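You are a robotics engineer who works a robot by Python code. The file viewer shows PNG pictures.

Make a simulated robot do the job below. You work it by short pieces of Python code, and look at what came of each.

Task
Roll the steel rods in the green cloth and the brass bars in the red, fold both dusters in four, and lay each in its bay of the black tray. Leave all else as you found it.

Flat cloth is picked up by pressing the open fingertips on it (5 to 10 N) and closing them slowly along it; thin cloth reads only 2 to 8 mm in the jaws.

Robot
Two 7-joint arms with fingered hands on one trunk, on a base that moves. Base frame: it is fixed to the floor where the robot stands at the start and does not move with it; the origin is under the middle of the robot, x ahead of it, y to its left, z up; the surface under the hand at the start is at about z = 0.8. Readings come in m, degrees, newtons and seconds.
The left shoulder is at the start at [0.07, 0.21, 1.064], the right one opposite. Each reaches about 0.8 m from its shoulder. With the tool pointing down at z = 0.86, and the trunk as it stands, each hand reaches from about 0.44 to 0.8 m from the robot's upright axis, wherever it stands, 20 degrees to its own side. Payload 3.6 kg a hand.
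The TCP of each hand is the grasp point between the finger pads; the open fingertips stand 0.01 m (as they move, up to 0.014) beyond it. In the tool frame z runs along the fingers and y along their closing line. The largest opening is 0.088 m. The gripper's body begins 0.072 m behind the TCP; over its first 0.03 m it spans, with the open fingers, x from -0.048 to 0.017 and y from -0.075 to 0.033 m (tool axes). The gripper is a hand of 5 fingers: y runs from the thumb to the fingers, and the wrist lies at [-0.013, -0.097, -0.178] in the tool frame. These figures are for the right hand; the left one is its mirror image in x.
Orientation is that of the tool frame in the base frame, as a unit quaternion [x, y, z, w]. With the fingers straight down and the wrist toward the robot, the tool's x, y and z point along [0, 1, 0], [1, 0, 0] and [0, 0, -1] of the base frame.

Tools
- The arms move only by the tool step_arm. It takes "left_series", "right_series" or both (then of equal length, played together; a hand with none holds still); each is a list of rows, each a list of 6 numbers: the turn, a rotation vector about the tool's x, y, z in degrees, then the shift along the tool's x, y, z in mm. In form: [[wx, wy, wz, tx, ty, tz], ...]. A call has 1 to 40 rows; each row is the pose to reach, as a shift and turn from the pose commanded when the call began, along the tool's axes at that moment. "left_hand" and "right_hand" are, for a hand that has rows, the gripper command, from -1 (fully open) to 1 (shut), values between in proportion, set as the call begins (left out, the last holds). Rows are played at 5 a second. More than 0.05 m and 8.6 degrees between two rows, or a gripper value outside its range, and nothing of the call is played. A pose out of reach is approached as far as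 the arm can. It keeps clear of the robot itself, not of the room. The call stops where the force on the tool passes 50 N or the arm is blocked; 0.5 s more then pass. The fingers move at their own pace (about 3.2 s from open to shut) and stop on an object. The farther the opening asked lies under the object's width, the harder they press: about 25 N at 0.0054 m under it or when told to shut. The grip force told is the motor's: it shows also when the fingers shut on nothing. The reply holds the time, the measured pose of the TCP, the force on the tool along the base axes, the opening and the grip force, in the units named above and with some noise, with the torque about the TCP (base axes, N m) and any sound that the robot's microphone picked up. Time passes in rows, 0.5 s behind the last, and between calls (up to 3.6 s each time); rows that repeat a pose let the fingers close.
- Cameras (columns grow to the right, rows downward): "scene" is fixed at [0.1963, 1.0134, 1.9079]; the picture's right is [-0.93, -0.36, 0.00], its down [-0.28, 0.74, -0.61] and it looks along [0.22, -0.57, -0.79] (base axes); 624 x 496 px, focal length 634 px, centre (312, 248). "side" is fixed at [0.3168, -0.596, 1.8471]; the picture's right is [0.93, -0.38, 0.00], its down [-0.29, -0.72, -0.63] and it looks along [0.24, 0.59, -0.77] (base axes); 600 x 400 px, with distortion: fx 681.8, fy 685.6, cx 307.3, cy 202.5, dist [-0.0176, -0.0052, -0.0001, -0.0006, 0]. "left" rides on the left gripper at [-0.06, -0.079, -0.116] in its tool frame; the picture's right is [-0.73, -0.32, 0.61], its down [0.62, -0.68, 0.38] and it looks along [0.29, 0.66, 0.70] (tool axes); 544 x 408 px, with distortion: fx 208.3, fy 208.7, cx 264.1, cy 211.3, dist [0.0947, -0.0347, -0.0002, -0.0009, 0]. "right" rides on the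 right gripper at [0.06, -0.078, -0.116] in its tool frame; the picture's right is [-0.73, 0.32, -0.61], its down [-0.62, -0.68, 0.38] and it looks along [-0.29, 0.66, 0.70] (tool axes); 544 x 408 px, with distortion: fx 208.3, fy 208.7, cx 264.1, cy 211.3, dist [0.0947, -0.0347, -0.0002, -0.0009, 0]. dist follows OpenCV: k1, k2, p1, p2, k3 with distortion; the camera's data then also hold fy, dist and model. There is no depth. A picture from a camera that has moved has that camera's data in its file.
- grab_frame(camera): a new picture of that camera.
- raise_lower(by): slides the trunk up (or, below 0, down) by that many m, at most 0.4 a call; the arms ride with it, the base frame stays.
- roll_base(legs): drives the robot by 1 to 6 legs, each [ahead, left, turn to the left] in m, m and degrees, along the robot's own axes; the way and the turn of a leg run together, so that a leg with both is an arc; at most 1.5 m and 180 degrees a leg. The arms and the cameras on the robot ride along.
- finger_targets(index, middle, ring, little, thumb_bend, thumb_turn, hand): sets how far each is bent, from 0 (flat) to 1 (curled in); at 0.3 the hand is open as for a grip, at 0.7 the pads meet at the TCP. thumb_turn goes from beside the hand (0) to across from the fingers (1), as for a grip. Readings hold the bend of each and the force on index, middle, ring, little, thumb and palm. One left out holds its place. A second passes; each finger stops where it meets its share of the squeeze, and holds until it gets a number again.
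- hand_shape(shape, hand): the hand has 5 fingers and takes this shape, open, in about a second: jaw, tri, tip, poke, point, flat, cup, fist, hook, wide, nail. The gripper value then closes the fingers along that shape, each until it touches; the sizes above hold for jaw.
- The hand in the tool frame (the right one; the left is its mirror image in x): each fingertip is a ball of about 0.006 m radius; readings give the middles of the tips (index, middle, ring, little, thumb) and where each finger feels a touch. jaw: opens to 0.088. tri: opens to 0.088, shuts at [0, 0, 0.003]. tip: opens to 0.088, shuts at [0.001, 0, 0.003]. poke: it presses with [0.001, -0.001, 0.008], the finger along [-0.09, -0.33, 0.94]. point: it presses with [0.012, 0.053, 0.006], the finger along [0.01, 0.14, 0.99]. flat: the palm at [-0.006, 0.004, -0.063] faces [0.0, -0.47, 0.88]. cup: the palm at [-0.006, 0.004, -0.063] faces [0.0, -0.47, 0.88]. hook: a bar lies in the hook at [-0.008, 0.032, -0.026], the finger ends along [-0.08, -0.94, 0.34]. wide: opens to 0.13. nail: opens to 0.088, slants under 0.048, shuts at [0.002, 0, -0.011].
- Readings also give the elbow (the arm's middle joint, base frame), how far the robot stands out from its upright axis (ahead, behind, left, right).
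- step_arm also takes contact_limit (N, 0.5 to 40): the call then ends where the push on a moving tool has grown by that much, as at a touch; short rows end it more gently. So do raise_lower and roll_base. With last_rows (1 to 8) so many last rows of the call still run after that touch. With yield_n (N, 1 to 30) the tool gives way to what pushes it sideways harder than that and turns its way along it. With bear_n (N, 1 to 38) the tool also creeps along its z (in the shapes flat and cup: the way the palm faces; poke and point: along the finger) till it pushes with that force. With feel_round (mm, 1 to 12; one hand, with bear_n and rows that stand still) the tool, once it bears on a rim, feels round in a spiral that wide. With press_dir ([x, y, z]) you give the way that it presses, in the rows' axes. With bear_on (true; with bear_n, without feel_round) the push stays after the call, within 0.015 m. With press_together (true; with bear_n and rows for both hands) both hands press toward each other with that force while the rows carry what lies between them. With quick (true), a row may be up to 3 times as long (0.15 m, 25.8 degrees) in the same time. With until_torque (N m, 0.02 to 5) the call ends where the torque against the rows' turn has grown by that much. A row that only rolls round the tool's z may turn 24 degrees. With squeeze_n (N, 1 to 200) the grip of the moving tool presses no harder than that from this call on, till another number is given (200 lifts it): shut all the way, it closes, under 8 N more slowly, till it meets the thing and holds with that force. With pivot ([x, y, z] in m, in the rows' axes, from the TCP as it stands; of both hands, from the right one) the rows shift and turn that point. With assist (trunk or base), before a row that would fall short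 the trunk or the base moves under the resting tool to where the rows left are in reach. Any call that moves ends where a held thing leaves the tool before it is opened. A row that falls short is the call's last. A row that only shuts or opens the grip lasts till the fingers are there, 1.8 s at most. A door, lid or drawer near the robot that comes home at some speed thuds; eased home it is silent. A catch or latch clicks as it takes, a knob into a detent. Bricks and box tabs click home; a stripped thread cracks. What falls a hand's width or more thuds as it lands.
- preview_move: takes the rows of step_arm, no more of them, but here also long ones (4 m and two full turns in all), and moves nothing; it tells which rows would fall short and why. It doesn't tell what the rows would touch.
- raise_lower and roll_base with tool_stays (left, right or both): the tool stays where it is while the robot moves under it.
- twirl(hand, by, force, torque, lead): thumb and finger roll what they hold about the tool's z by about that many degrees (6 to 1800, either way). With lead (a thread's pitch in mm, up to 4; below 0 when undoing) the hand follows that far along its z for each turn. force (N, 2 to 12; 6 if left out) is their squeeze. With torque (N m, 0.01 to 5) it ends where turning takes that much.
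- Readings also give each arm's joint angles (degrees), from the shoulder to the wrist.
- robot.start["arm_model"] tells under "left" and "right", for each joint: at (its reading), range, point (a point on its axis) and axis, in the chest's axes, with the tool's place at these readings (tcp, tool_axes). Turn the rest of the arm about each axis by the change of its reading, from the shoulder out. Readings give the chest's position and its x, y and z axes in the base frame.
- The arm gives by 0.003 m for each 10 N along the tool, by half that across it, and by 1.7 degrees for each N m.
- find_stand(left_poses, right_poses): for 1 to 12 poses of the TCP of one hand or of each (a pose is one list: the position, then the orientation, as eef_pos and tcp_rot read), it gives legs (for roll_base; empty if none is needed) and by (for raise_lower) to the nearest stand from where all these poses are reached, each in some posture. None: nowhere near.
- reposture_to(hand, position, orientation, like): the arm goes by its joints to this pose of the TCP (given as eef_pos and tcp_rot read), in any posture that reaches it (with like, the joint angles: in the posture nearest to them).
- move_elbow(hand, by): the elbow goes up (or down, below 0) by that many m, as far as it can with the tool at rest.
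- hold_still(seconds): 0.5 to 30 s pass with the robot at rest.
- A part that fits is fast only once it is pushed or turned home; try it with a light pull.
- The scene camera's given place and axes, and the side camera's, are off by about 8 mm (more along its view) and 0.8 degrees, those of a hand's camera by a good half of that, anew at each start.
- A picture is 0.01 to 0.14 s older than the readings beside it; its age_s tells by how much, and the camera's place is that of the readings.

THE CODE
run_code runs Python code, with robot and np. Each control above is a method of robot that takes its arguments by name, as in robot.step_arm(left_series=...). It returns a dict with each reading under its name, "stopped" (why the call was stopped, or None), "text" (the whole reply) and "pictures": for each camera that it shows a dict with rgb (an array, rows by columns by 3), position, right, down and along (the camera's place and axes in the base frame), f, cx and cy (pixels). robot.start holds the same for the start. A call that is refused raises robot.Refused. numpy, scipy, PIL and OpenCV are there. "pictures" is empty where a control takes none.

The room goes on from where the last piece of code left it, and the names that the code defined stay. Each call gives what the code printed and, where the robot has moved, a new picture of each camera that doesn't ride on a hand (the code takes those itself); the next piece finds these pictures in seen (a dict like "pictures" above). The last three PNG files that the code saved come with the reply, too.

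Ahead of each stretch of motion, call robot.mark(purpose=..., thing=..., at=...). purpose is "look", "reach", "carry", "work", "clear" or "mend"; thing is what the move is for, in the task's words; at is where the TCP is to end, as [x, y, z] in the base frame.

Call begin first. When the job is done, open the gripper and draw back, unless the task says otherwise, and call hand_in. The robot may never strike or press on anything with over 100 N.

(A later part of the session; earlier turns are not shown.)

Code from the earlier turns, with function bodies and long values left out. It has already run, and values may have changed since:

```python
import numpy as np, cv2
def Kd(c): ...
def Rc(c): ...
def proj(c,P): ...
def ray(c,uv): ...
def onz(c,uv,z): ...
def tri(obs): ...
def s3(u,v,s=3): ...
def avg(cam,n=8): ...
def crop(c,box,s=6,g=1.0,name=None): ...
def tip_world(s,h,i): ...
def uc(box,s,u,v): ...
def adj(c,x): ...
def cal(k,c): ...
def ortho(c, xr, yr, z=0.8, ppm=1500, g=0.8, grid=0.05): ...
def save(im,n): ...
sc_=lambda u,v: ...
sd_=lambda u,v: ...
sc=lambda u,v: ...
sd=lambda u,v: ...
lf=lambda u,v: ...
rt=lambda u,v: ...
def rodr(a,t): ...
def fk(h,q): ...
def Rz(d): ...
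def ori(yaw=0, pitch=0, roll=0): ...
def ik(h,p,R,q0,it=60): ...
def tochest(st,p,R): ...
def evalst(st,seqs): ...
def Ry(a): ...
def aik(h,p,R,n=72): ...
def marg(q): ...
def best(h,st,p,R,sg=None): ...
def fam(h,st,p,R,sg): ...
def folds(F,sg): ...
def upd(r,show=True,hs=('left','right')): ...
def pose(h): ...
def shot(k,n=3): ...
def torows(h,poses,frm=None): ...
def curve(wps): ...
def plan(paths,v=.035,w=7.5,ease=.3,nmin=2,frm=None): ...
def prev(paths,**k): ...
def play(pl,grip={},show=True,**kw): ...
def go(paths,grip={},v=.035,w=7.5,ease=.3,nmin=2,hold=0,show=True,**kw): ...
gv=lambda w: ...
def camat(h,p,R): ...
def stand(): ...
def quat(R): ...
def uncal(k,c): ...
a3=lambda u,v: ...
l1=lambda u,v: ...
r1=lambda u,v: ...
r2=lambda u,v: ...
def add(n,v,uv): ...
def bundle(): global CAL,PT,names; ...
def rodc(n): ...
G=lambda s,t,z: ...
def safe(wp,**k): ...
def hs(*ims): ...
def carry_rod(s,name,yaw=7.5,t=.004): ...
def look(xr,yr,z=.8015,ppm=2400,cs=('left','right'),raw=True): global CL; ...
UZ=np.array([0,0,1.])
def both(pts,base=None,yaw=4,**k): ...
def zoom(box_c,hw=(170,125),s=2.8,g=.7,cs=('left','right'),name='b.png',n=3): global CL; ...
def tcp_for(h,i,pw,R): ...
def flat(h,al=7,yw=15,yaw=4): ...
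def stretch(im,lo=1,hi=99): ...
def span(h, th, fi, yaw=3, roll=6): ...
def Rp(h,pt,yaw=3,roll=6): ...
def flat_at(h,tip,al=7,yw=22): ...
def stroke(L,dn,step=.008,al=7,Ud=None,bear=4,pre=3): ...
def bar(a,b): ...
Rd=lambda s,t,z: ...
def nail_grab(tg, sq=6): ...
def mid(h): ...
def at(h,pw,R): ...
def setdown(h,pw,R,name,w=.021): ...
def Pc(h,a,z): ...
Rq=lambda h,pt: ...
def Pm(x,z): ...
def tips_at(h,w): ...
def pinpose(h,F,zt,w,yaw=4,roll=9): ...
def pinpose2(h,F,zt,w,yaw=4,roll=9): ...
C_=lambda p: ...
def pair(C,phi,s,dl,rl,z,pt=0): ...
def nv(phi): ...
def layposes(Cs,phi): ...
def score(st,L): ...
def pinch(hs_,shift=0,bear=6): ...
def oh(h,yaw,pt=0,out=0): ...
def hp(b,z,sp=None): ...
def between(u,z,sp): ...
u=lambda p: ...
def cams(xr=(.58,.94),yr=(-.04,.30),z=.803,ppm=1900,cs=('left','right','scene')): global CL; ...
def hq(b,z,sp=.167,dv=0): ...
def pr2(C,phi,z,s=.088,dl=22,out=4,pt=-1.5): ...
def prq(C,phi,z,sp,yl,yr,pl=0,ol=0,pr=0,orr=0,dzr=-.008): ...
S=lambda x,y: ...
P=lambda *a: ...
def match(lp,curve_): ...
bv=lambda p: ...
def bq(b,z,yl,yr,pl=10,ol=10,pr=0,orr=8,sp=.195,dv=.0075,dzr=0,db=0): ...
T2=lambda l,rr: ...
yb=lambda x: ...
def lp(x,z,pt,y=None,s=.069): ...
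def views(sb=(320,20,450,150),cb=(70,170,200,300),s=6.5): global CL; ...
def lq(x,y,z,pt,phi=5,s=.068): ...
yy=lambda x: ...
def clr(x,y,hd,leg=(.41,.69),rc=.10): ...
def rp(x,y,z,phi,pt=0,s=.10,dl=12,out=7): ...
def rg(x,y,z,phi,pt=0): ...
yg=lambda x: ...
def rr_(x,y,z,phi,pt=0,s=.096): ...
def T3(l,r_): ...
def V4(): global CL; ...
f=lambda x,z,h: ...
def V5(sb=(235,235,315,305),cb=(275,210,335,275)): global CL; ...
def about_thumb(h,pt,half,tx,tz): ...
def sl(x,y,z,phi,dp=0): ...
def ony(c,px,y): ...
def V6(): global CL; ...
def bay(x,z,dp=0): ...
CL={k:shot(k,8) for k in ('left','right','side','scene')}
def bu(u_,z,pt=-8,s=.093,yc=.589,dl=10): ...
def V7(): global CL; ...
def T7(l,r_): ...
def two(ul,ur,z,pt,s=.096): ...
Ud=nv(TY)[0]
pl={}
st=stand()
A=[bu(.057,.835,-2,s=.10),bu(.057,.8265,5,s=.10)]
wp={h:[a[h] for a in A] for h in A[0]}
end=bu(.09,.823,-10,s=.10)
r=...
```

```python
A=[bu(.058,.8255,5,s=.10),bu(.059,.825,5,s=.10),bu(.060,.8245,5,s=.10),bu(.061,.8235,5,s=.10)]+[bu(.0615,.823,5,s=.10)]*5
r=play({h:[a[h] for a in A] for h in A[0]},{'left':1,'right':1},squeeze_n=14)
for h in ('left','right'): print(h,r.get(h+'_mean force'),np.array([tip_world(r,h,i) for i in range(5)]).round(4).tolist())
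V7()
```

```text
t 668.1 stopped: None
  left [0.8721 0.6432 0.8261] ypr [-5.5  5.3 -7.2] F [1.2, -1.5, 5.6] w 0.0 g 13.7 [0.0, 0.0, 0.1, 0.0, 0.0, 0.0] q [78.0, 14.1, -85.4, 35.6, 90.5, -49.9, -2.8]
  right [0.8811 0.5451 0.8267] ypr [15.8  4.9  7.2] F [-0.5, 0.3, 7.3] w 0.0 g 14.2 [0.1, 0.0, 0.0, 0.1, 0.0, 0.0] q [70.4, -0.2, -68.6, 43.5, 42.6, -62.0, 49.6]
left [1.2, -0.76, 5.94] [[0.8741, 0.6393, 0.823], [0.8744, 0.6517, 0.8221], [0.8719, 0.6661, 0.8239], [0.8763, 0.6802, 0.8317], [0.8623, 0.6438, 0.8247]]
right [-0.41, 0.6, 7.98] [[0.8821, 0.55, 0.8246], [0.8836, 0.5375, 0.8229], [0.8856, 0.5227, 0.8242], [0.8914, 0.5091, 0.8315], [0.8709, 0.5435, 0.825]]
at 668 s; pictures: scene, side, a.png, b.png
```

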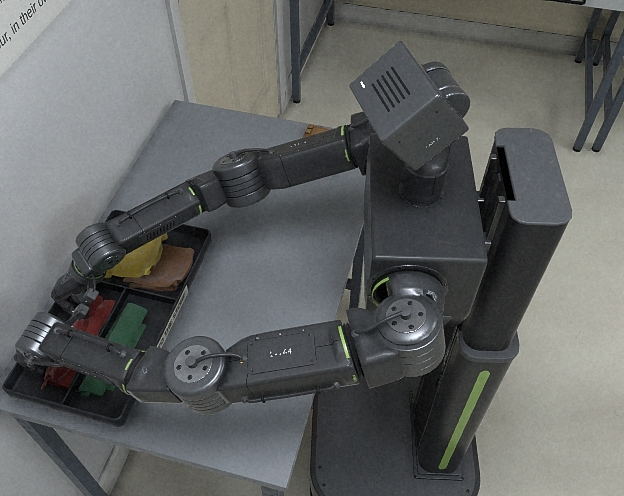

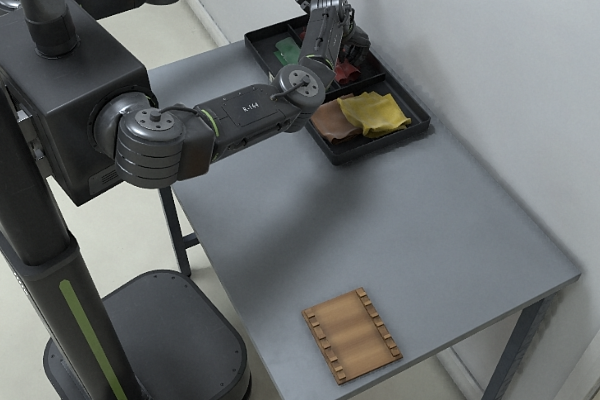

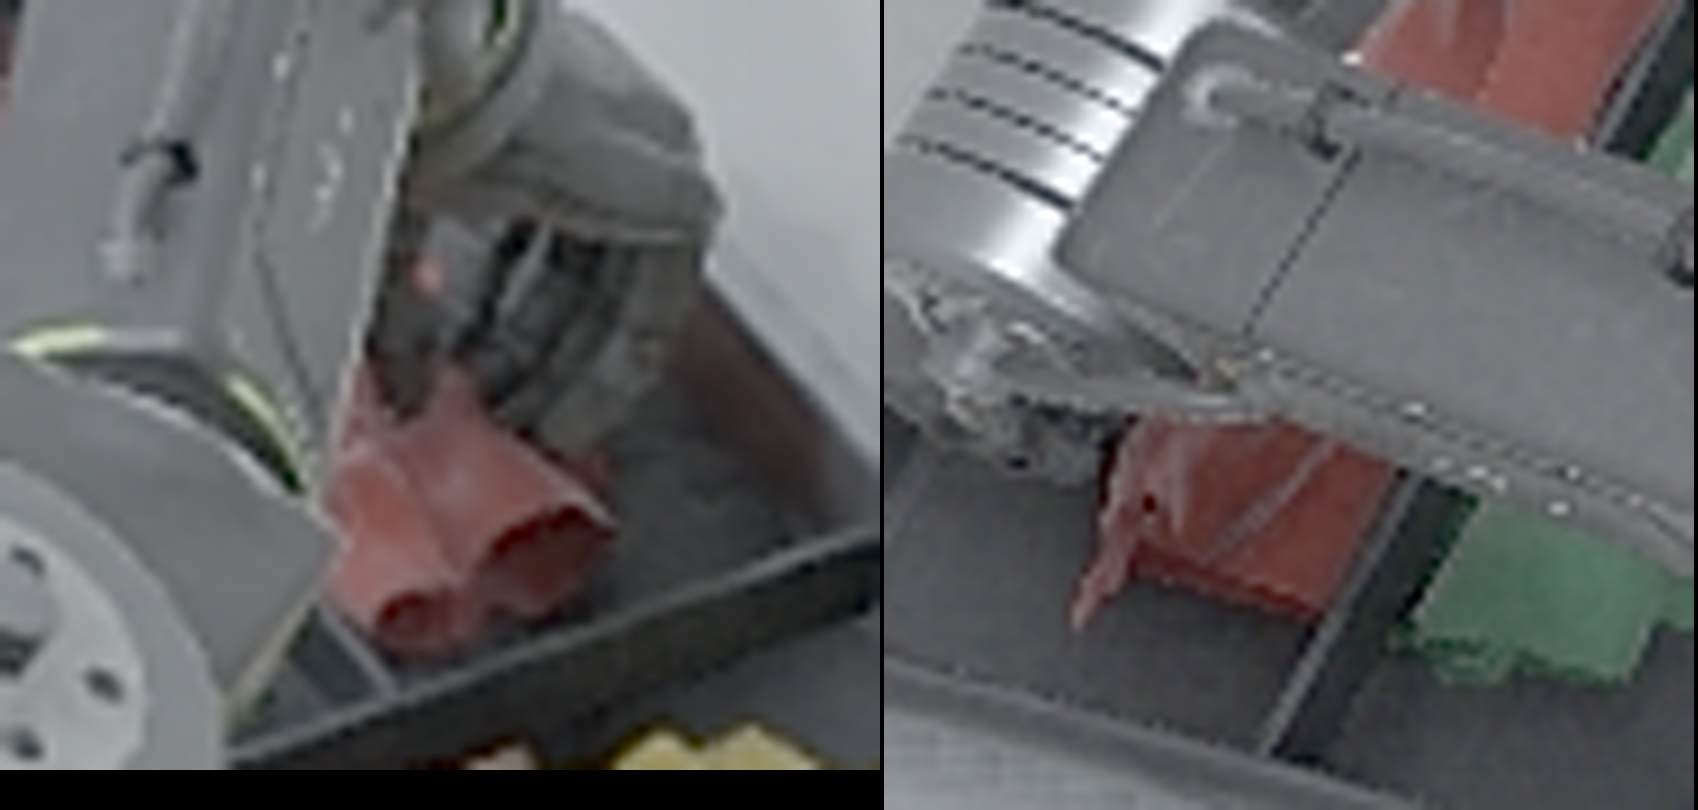

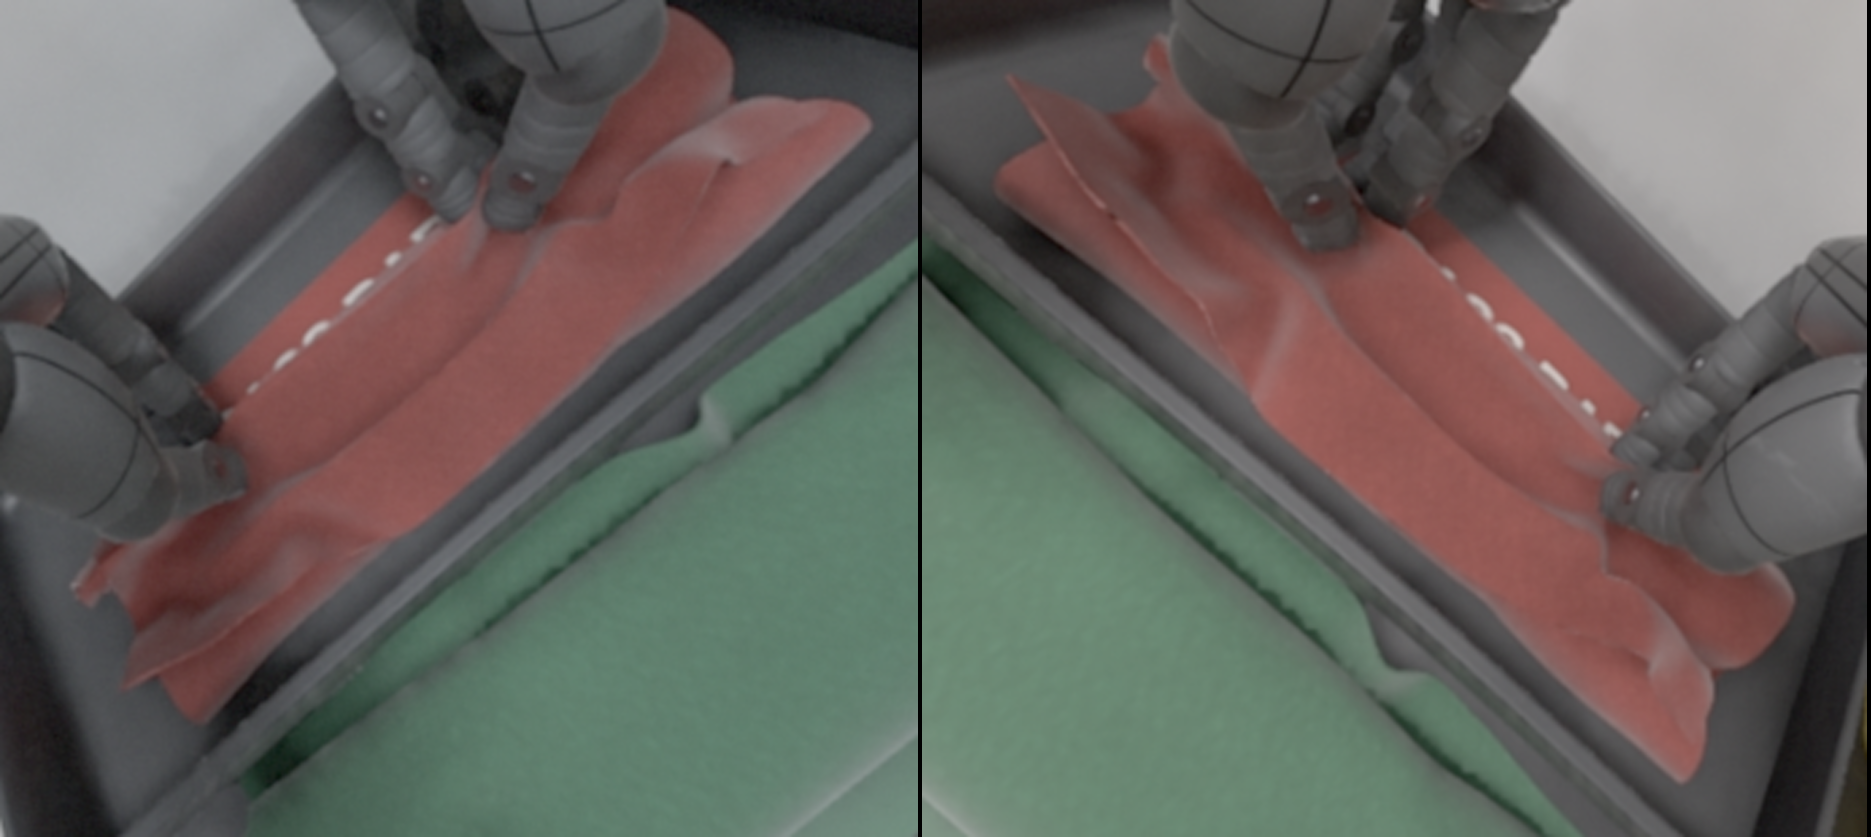

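```python
robot.mark(purpose='carry',thing='red roll with the brass bars',at=[.903,.597,.826])
A=[bu(.064,.8285,2,s=.10),bu(.076,.828,-4,s=.10),bu(.089,.8265,-11,s=.10)]
wp={h:[a[h] for a in A] for h in A[0]}
if safe(wp,v=.004,w=2.5):
    r=go(wp,v=.004,w=2.5,hold=2)
    for h in ('left','right'): print(h,r.get(h+'_mean force'),np.array([tip_world(r,h,i) for i in range(5)]).round(4).tolist())
V7()
```

```text
t 671.1 stopped: None
  left [0.8965 0.6478 0.8293] ypr [ -2.8 -10.8  -7. ] F [-2.2, -1.1, 8.6] w 0.0 g 14.0 [0.1, 0.0, 0.1, 0.0, 0.0, 0.0] q [74.4, 20.3, -85.1, 46.5, 82.1, -31.4, 6.1]
  right [0.9062 0.5479 0.8291] ypr [ 14.2 -10.9   7.6] F [-3.8, -0.2, 12.2] w 0.0 g 13.8 [0.1, 0.0, 0.1, 0.1, 7.4, 0.1] q [67.2, 3.5, -72.3, 51.2, 25.5, -53.2, 63.5]
left [-2.16, -1.09, 8.53] [[0.8994, 0.644, 0.827], [0.8994, 0.6564, 0.8259], [0.8959, 0.6706, 0.8265], [0.8974, 0.685, 0.8349], [0.8875, 0.6479, 0.8253]]
right [-3.86, -0.09, 12.11] [[0.9066, 0.554, 0.8274], [0.9083, 0.5402, 0.8248], [0.9109, 0.5256, 0.826], [0.9143, 0.5113, 0.8336], [0.8974, 0.5473, 0.8254]]
at 671 s; pictures: scene, side, a.png, b.png
```

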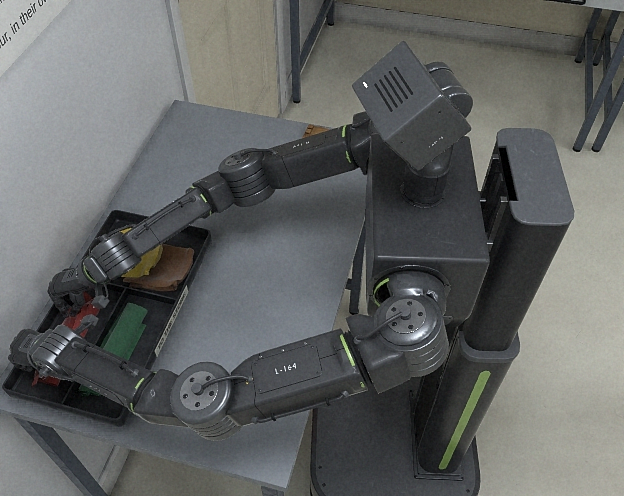

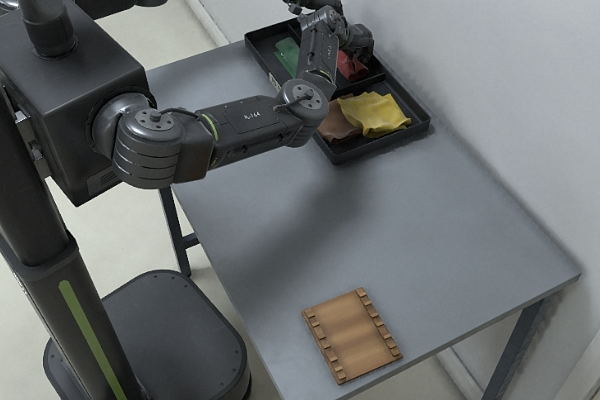

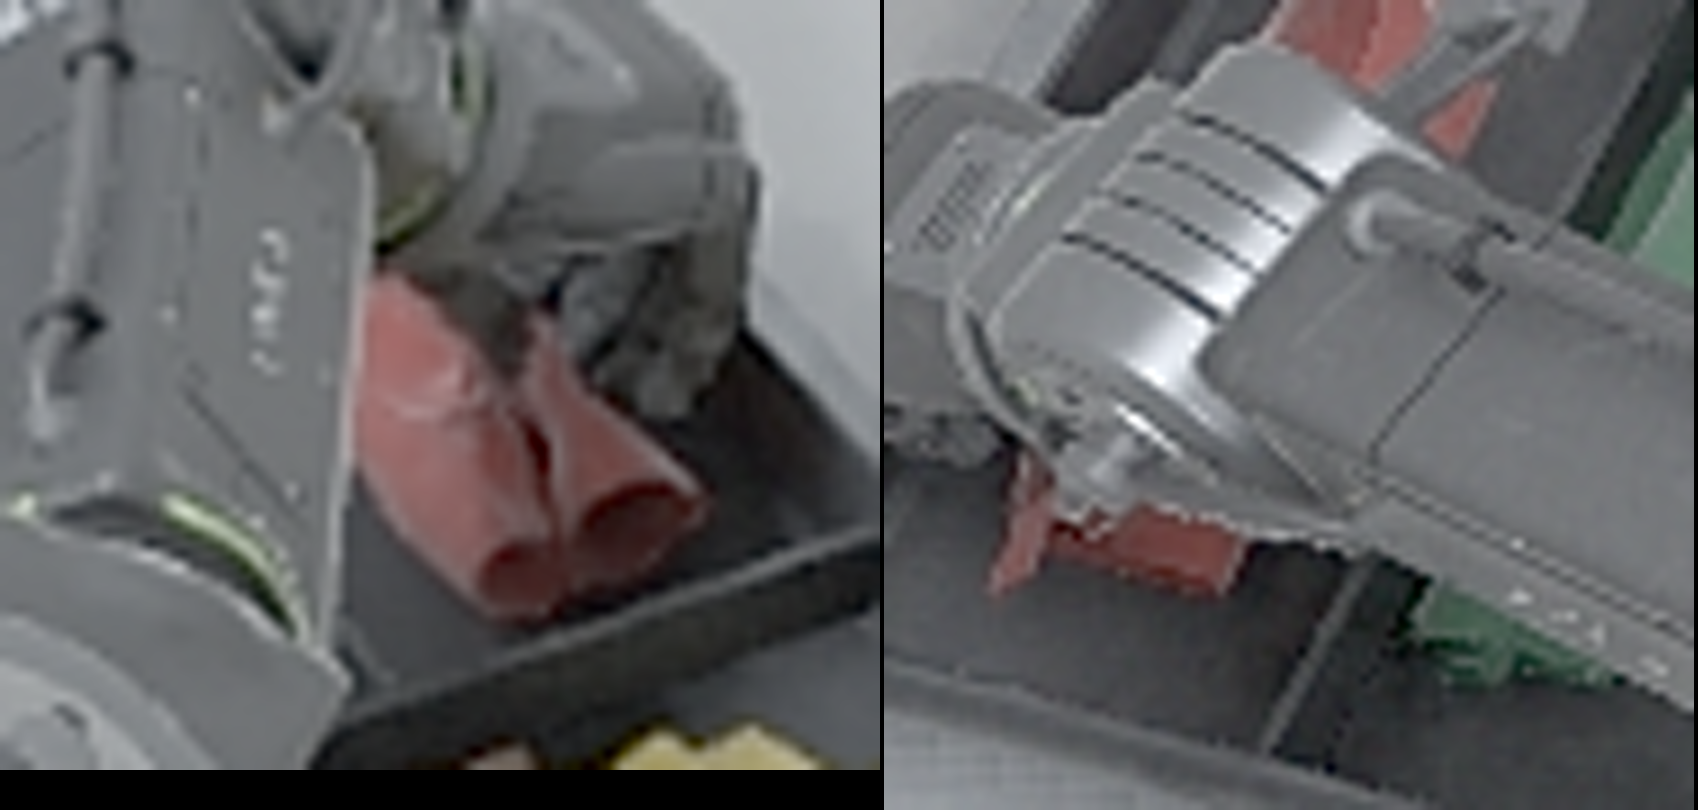

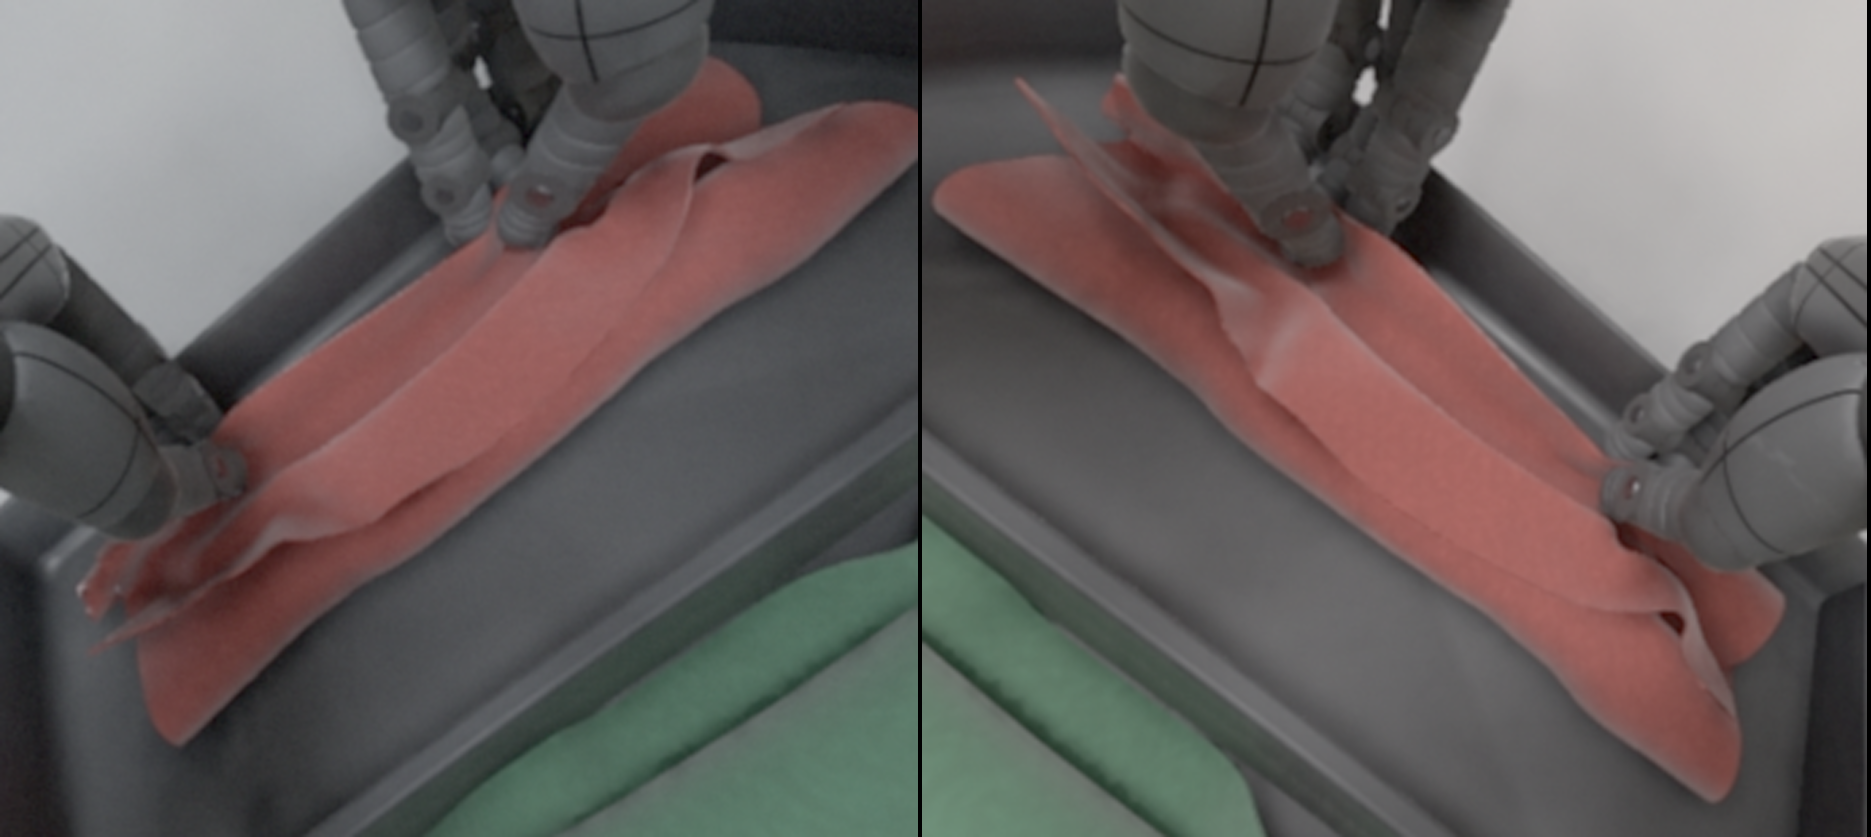

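```python
robot.mark(purpose='work',thing='loose end of the red roll',at=[.9,.597,.838])
A=[bu(.088,.831,-12,s=.10),bu(.088,.834,-14,s=.10),bu(.0875,.836,-16,s=.10),bu(.087,.837,-18,s=.10)]
r=play({h:[a[h] for a in A[:2]] for h in A[0]},show=False)
r=play({h:[a[h] for a in A[2:]+[A[-1]]*4] for h in A[0]},{'left':gv(.018),'right':gv(.018)})
for h in ('left','right'): print(h,r.get(h+'_mean force'),np.array([tip_world(r,h,i) for i in range(5)]).round(4).tolist())
V7()
```

```text
t 673.3 stopped: None
  left [0.8986 0.6473 0.8354] ypr [ -2.4 -18.   -7.4] F [0.2, -0.2, 0.6] w 0.0196 g 0.0 [0.0, 0.0, 0.1, 0.0, 0.0, 0.0] q [74.7, 25.5, -89.2, 56.0, 72.8, -22.1, 19.0]
  right [0.907  0.5466 0.8352] ypr [ 13.1 -17.8   7.1] F [-0.5, -0.2, 0.0] w 0.0188 g 0.1 [0.0, 0.0, 0.0, 0.0, 0.0, 0.0] q [66.6, 6.8, -76.2, 59.6, 15.8, -54.9, 74.2]
left [0.27, -0.05, 0.36] [[0.9133, 0.6412, 0.8378], [0.9156, 0.6549, 0.8368], [0.9145, 0.6692, 0.8382], [0.9141, 0.6841, 0.8455], [0.884, 0.6485, 0.8288]]
right [-0.82, -0.15, -0.13] [[0.9205, 0.5551, 0.8379], [0.924, 0.5419, 0.8359], [0.9277, 0.5273, 0.8376], [0.9292, 0.5138, 0.8456], [0.8932, 0.5436, 0.8288]]
at 673 s; pictures: scene, side, a.png, b.png
```

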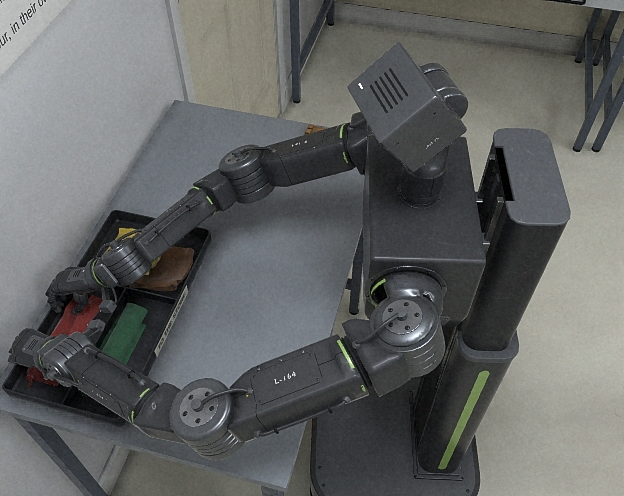

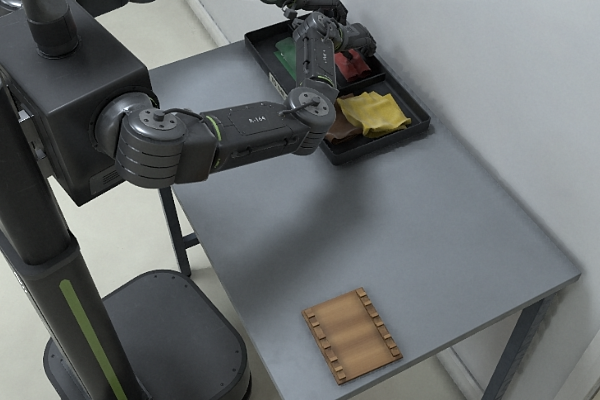

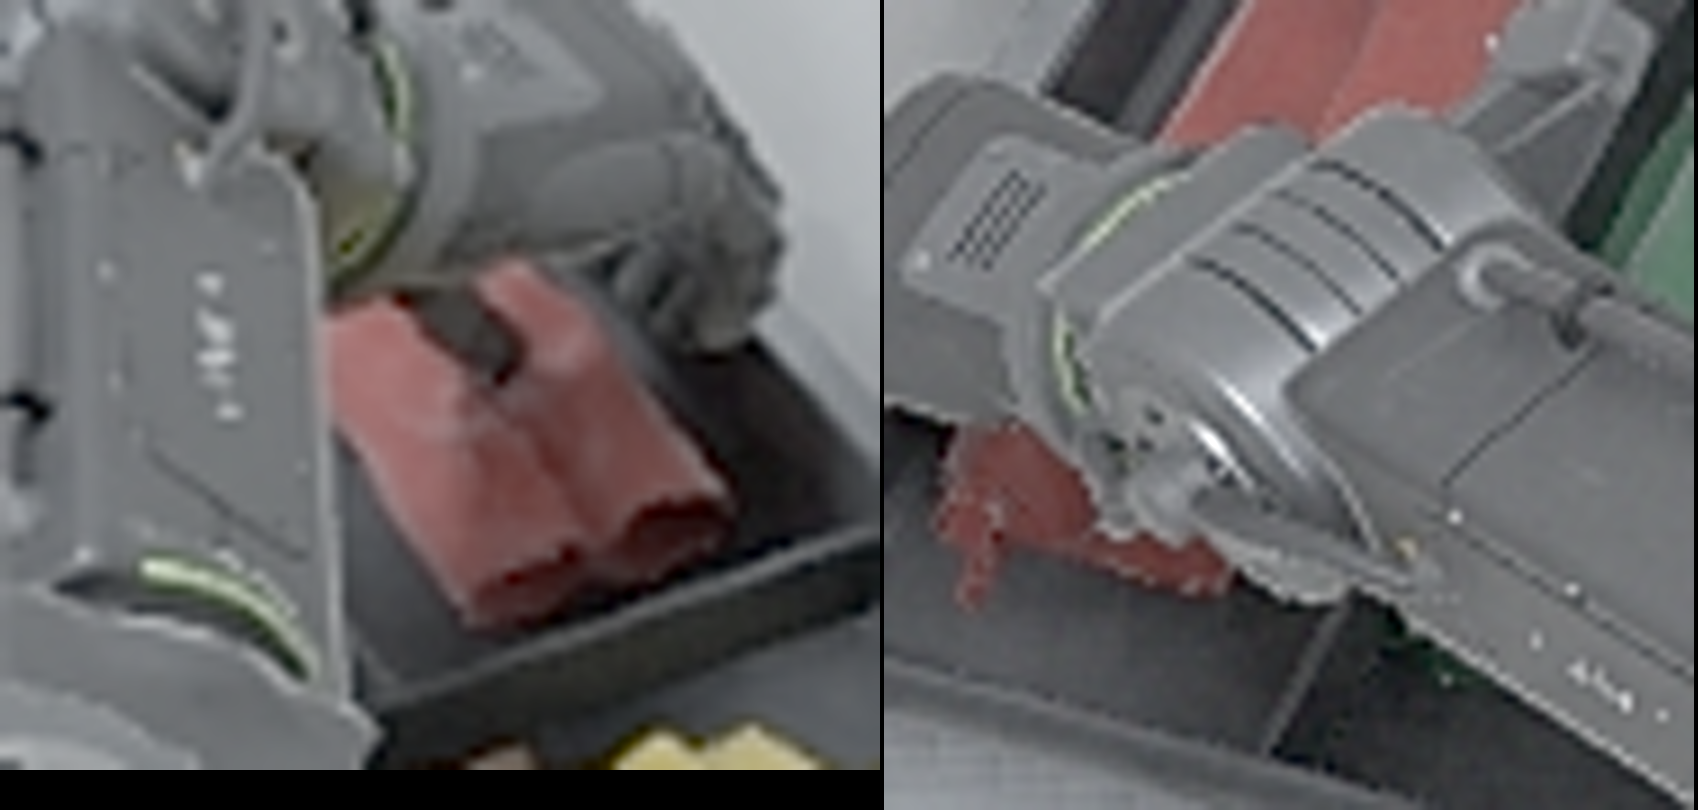

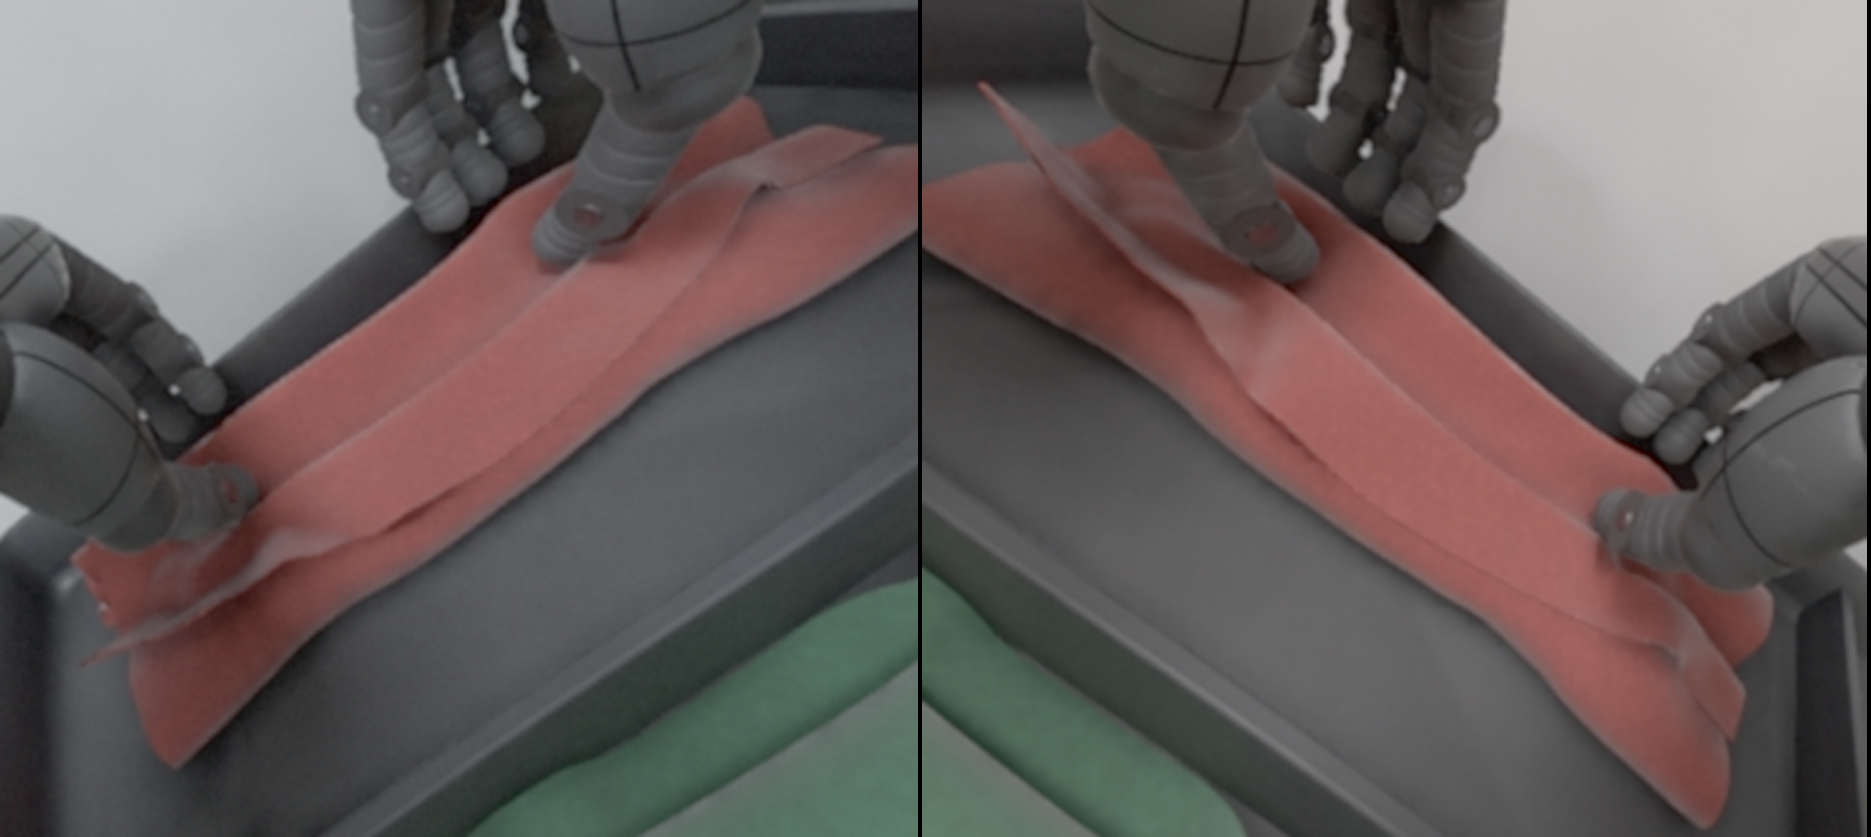

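```python
robot.mark(purpose='work',thing='loose end of the red roll',at=[.874,.594,.832])
pl={}
for h in ('left','right'):
    p,R=pose(h);pl[h]=[(p-UZ*dz-Ud*d,R) for d,dz in [(0,.002),(0,.0035),(.001,.004),(.003,.004),(.007,.004),(.011,.004),(.015,.004),(.019,.004),(.023,.004),(.026,.004),(.028,.004),(.028,.004)]]
r=play(pl,bear_n=3)
for h in ('left','right'): print(h,r.get(h+'_mean force'),np.array([tip_world(r,h,i) for i in range(5)]).round(4).tolist())
V7()
```

```text
t 676.4 stopped: None
  left [0.8719 0.6436 0.8301] ypr [ -2.2 -18.1  -7.5] F [2.8, 0.2, 8.0] w 0.0196 g 0.1 [0.1, 0.0, 0.0, 0.0, 0.0, 0.0] q [72.6, 30.9, -88.0, 66.2, 60.4, -23.5, 30.8]
  right [0.8809 0.5444 0.8295] ypr [ 13.  -17.8   7.3] F [1.8, -0.3, 7.6] w 0.0196 g 0.1 [0.1, 0.0, 0.0, 0.0, 1.2, 0.1] q [64.1, 8.9, -76.1, 67.0, 12.9, -59.3, 76.9]
left None [[0.8867, 0.6376, 0.8326], [0.8889, 0.6512, 0.8315], [0.8877, 0.6656, 0.8329], [0.8873, 0.6805, 0.8402], [0.8563, 0.6433, 0.8227]]
right None [[0.8944, 0.5529, 0.8322], [0.8979, 0.5397, 0.8302], [0.9016, 0.5251, 0.8319], [0.9031, 0.5116, 0.8398], [0.8673, 0.5403, 0.8236]]
at 676 s; pictures: scene, side, a.png, b.png
```

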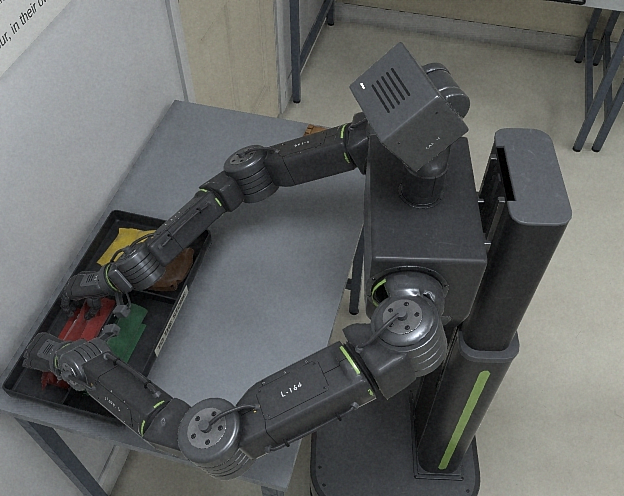

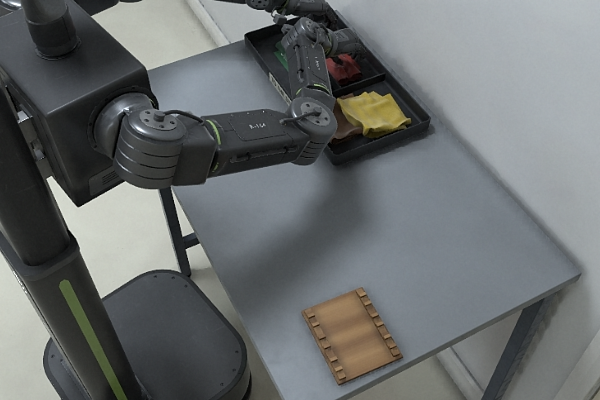

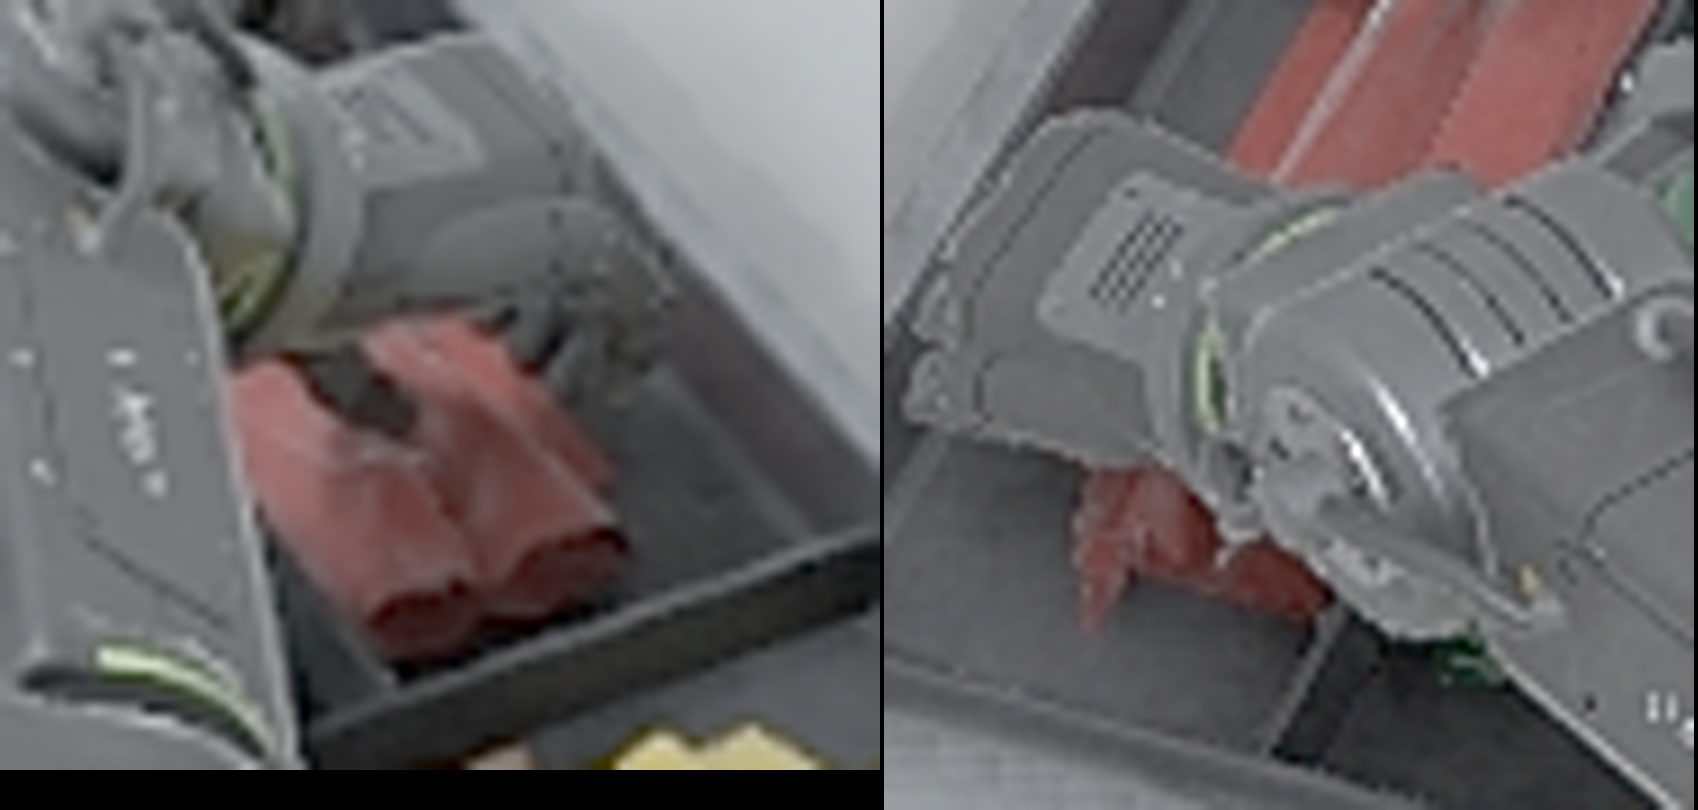

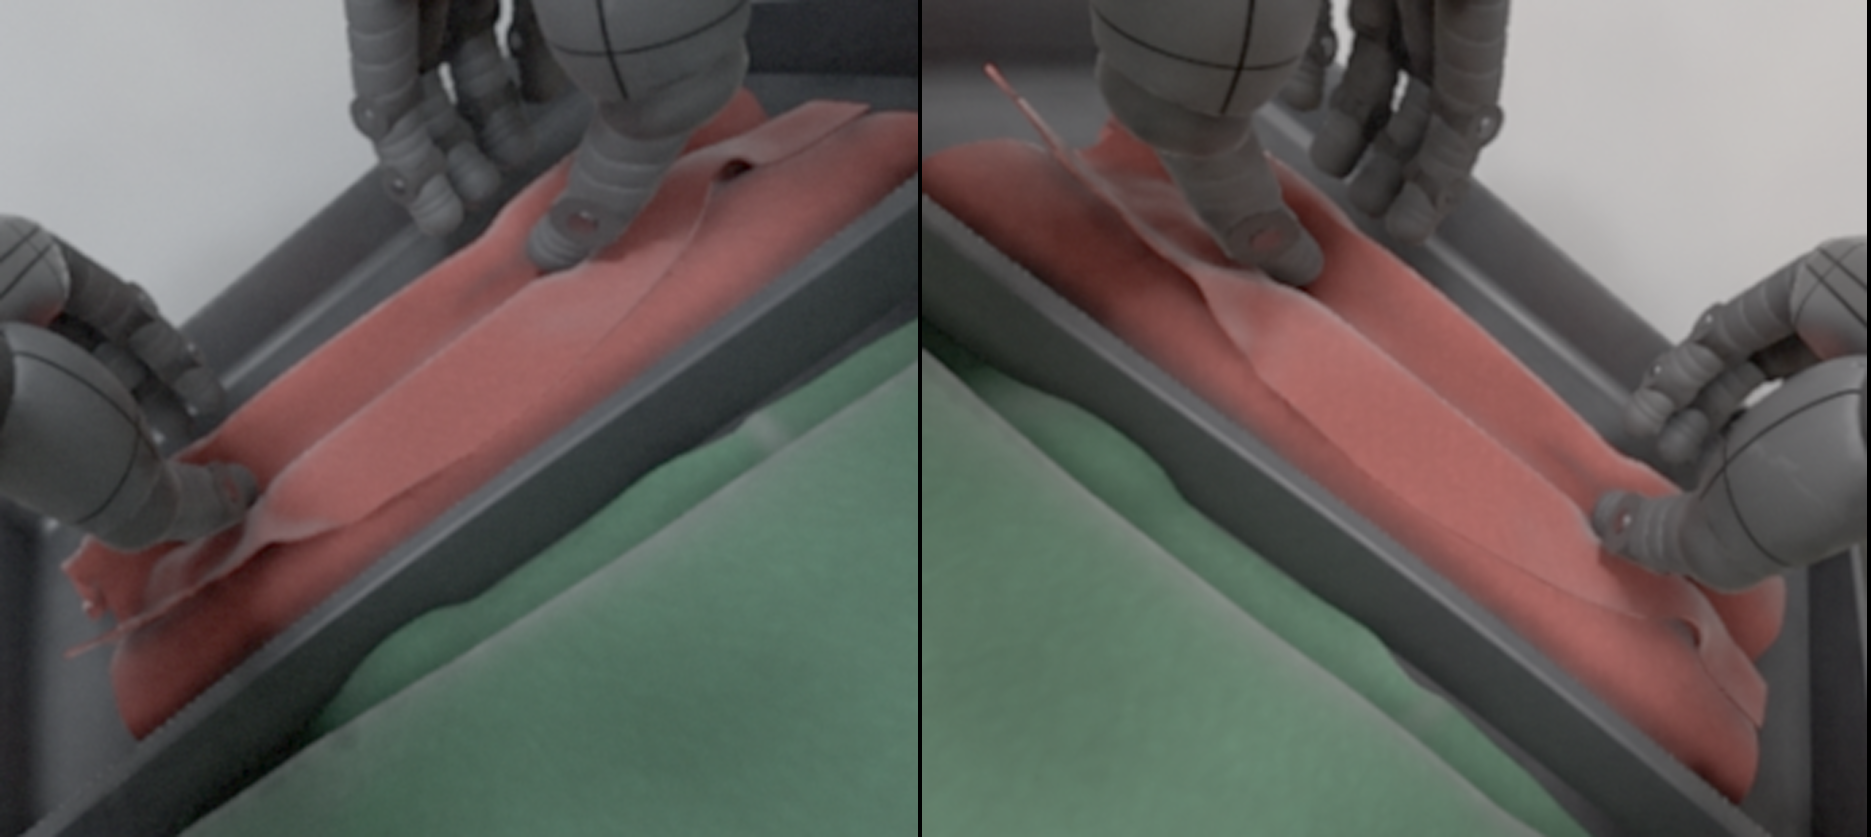

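```python
robot.mark(purpose='mend',thing='red roll with the brass bars',at=[.895,.596,.83])
pl={}
for h in ('left','right'):
    p,R=pose(h);pl[h]=[(p+Ud*d,R) for d in [.001,.004,.008,.012,.016,.019,.020,.020]]
r=play(pl)
for h in ('left','right'): print(h,r.get(h+'_mean force'),np.array([tip_world(r,h,i) for i in range(5)]).round(4).tolist())
V7()
```

```text
t 678.6 stopped: None
  left [0.8911 0.646  0.8268] ypr [ -2.3 -17.9  -7.5] F [-0.9, -0.5, 2.4] w 0.0202 g 0.0 [0.1, 0.1, 0.0, 0.1, 0.0, 0.1] q [73.4, 26.5, -88.7, 58.0, 69.3, -21.9, 21.8]
  right [0.9001 0.5471 0.8262] ypr [ 13.1 -17.8   7.1] F [-2.1, -0.3, 0.6] w 0.0182 g 0.0 [0.0, 0.0, 0.1, 0.0, 0.1, 0.0] q [65.0, 6.7, -75.6, 60.3, 14.0, -55.2, 74.7]
left None [[0.9059, 0.64, 0.8292], [0.9081, 0.6536, 0.8282], [0.907, 0.6679, 0.8296], [0.9066, 0.6828, 0.8368], [0.8769, 0.6469, 0.8202]]
right None [[0.9136, 0.5556, 0.8289], [0.9171, 0.5424, 0.8269], [0.9208, 0.5278, 0.8286], [0.9223, 0.5143, 0.8366], [0.8868, 0.5443, 0.8193]]
at 679 s; pictures: scene, side, a.png, b.png
```

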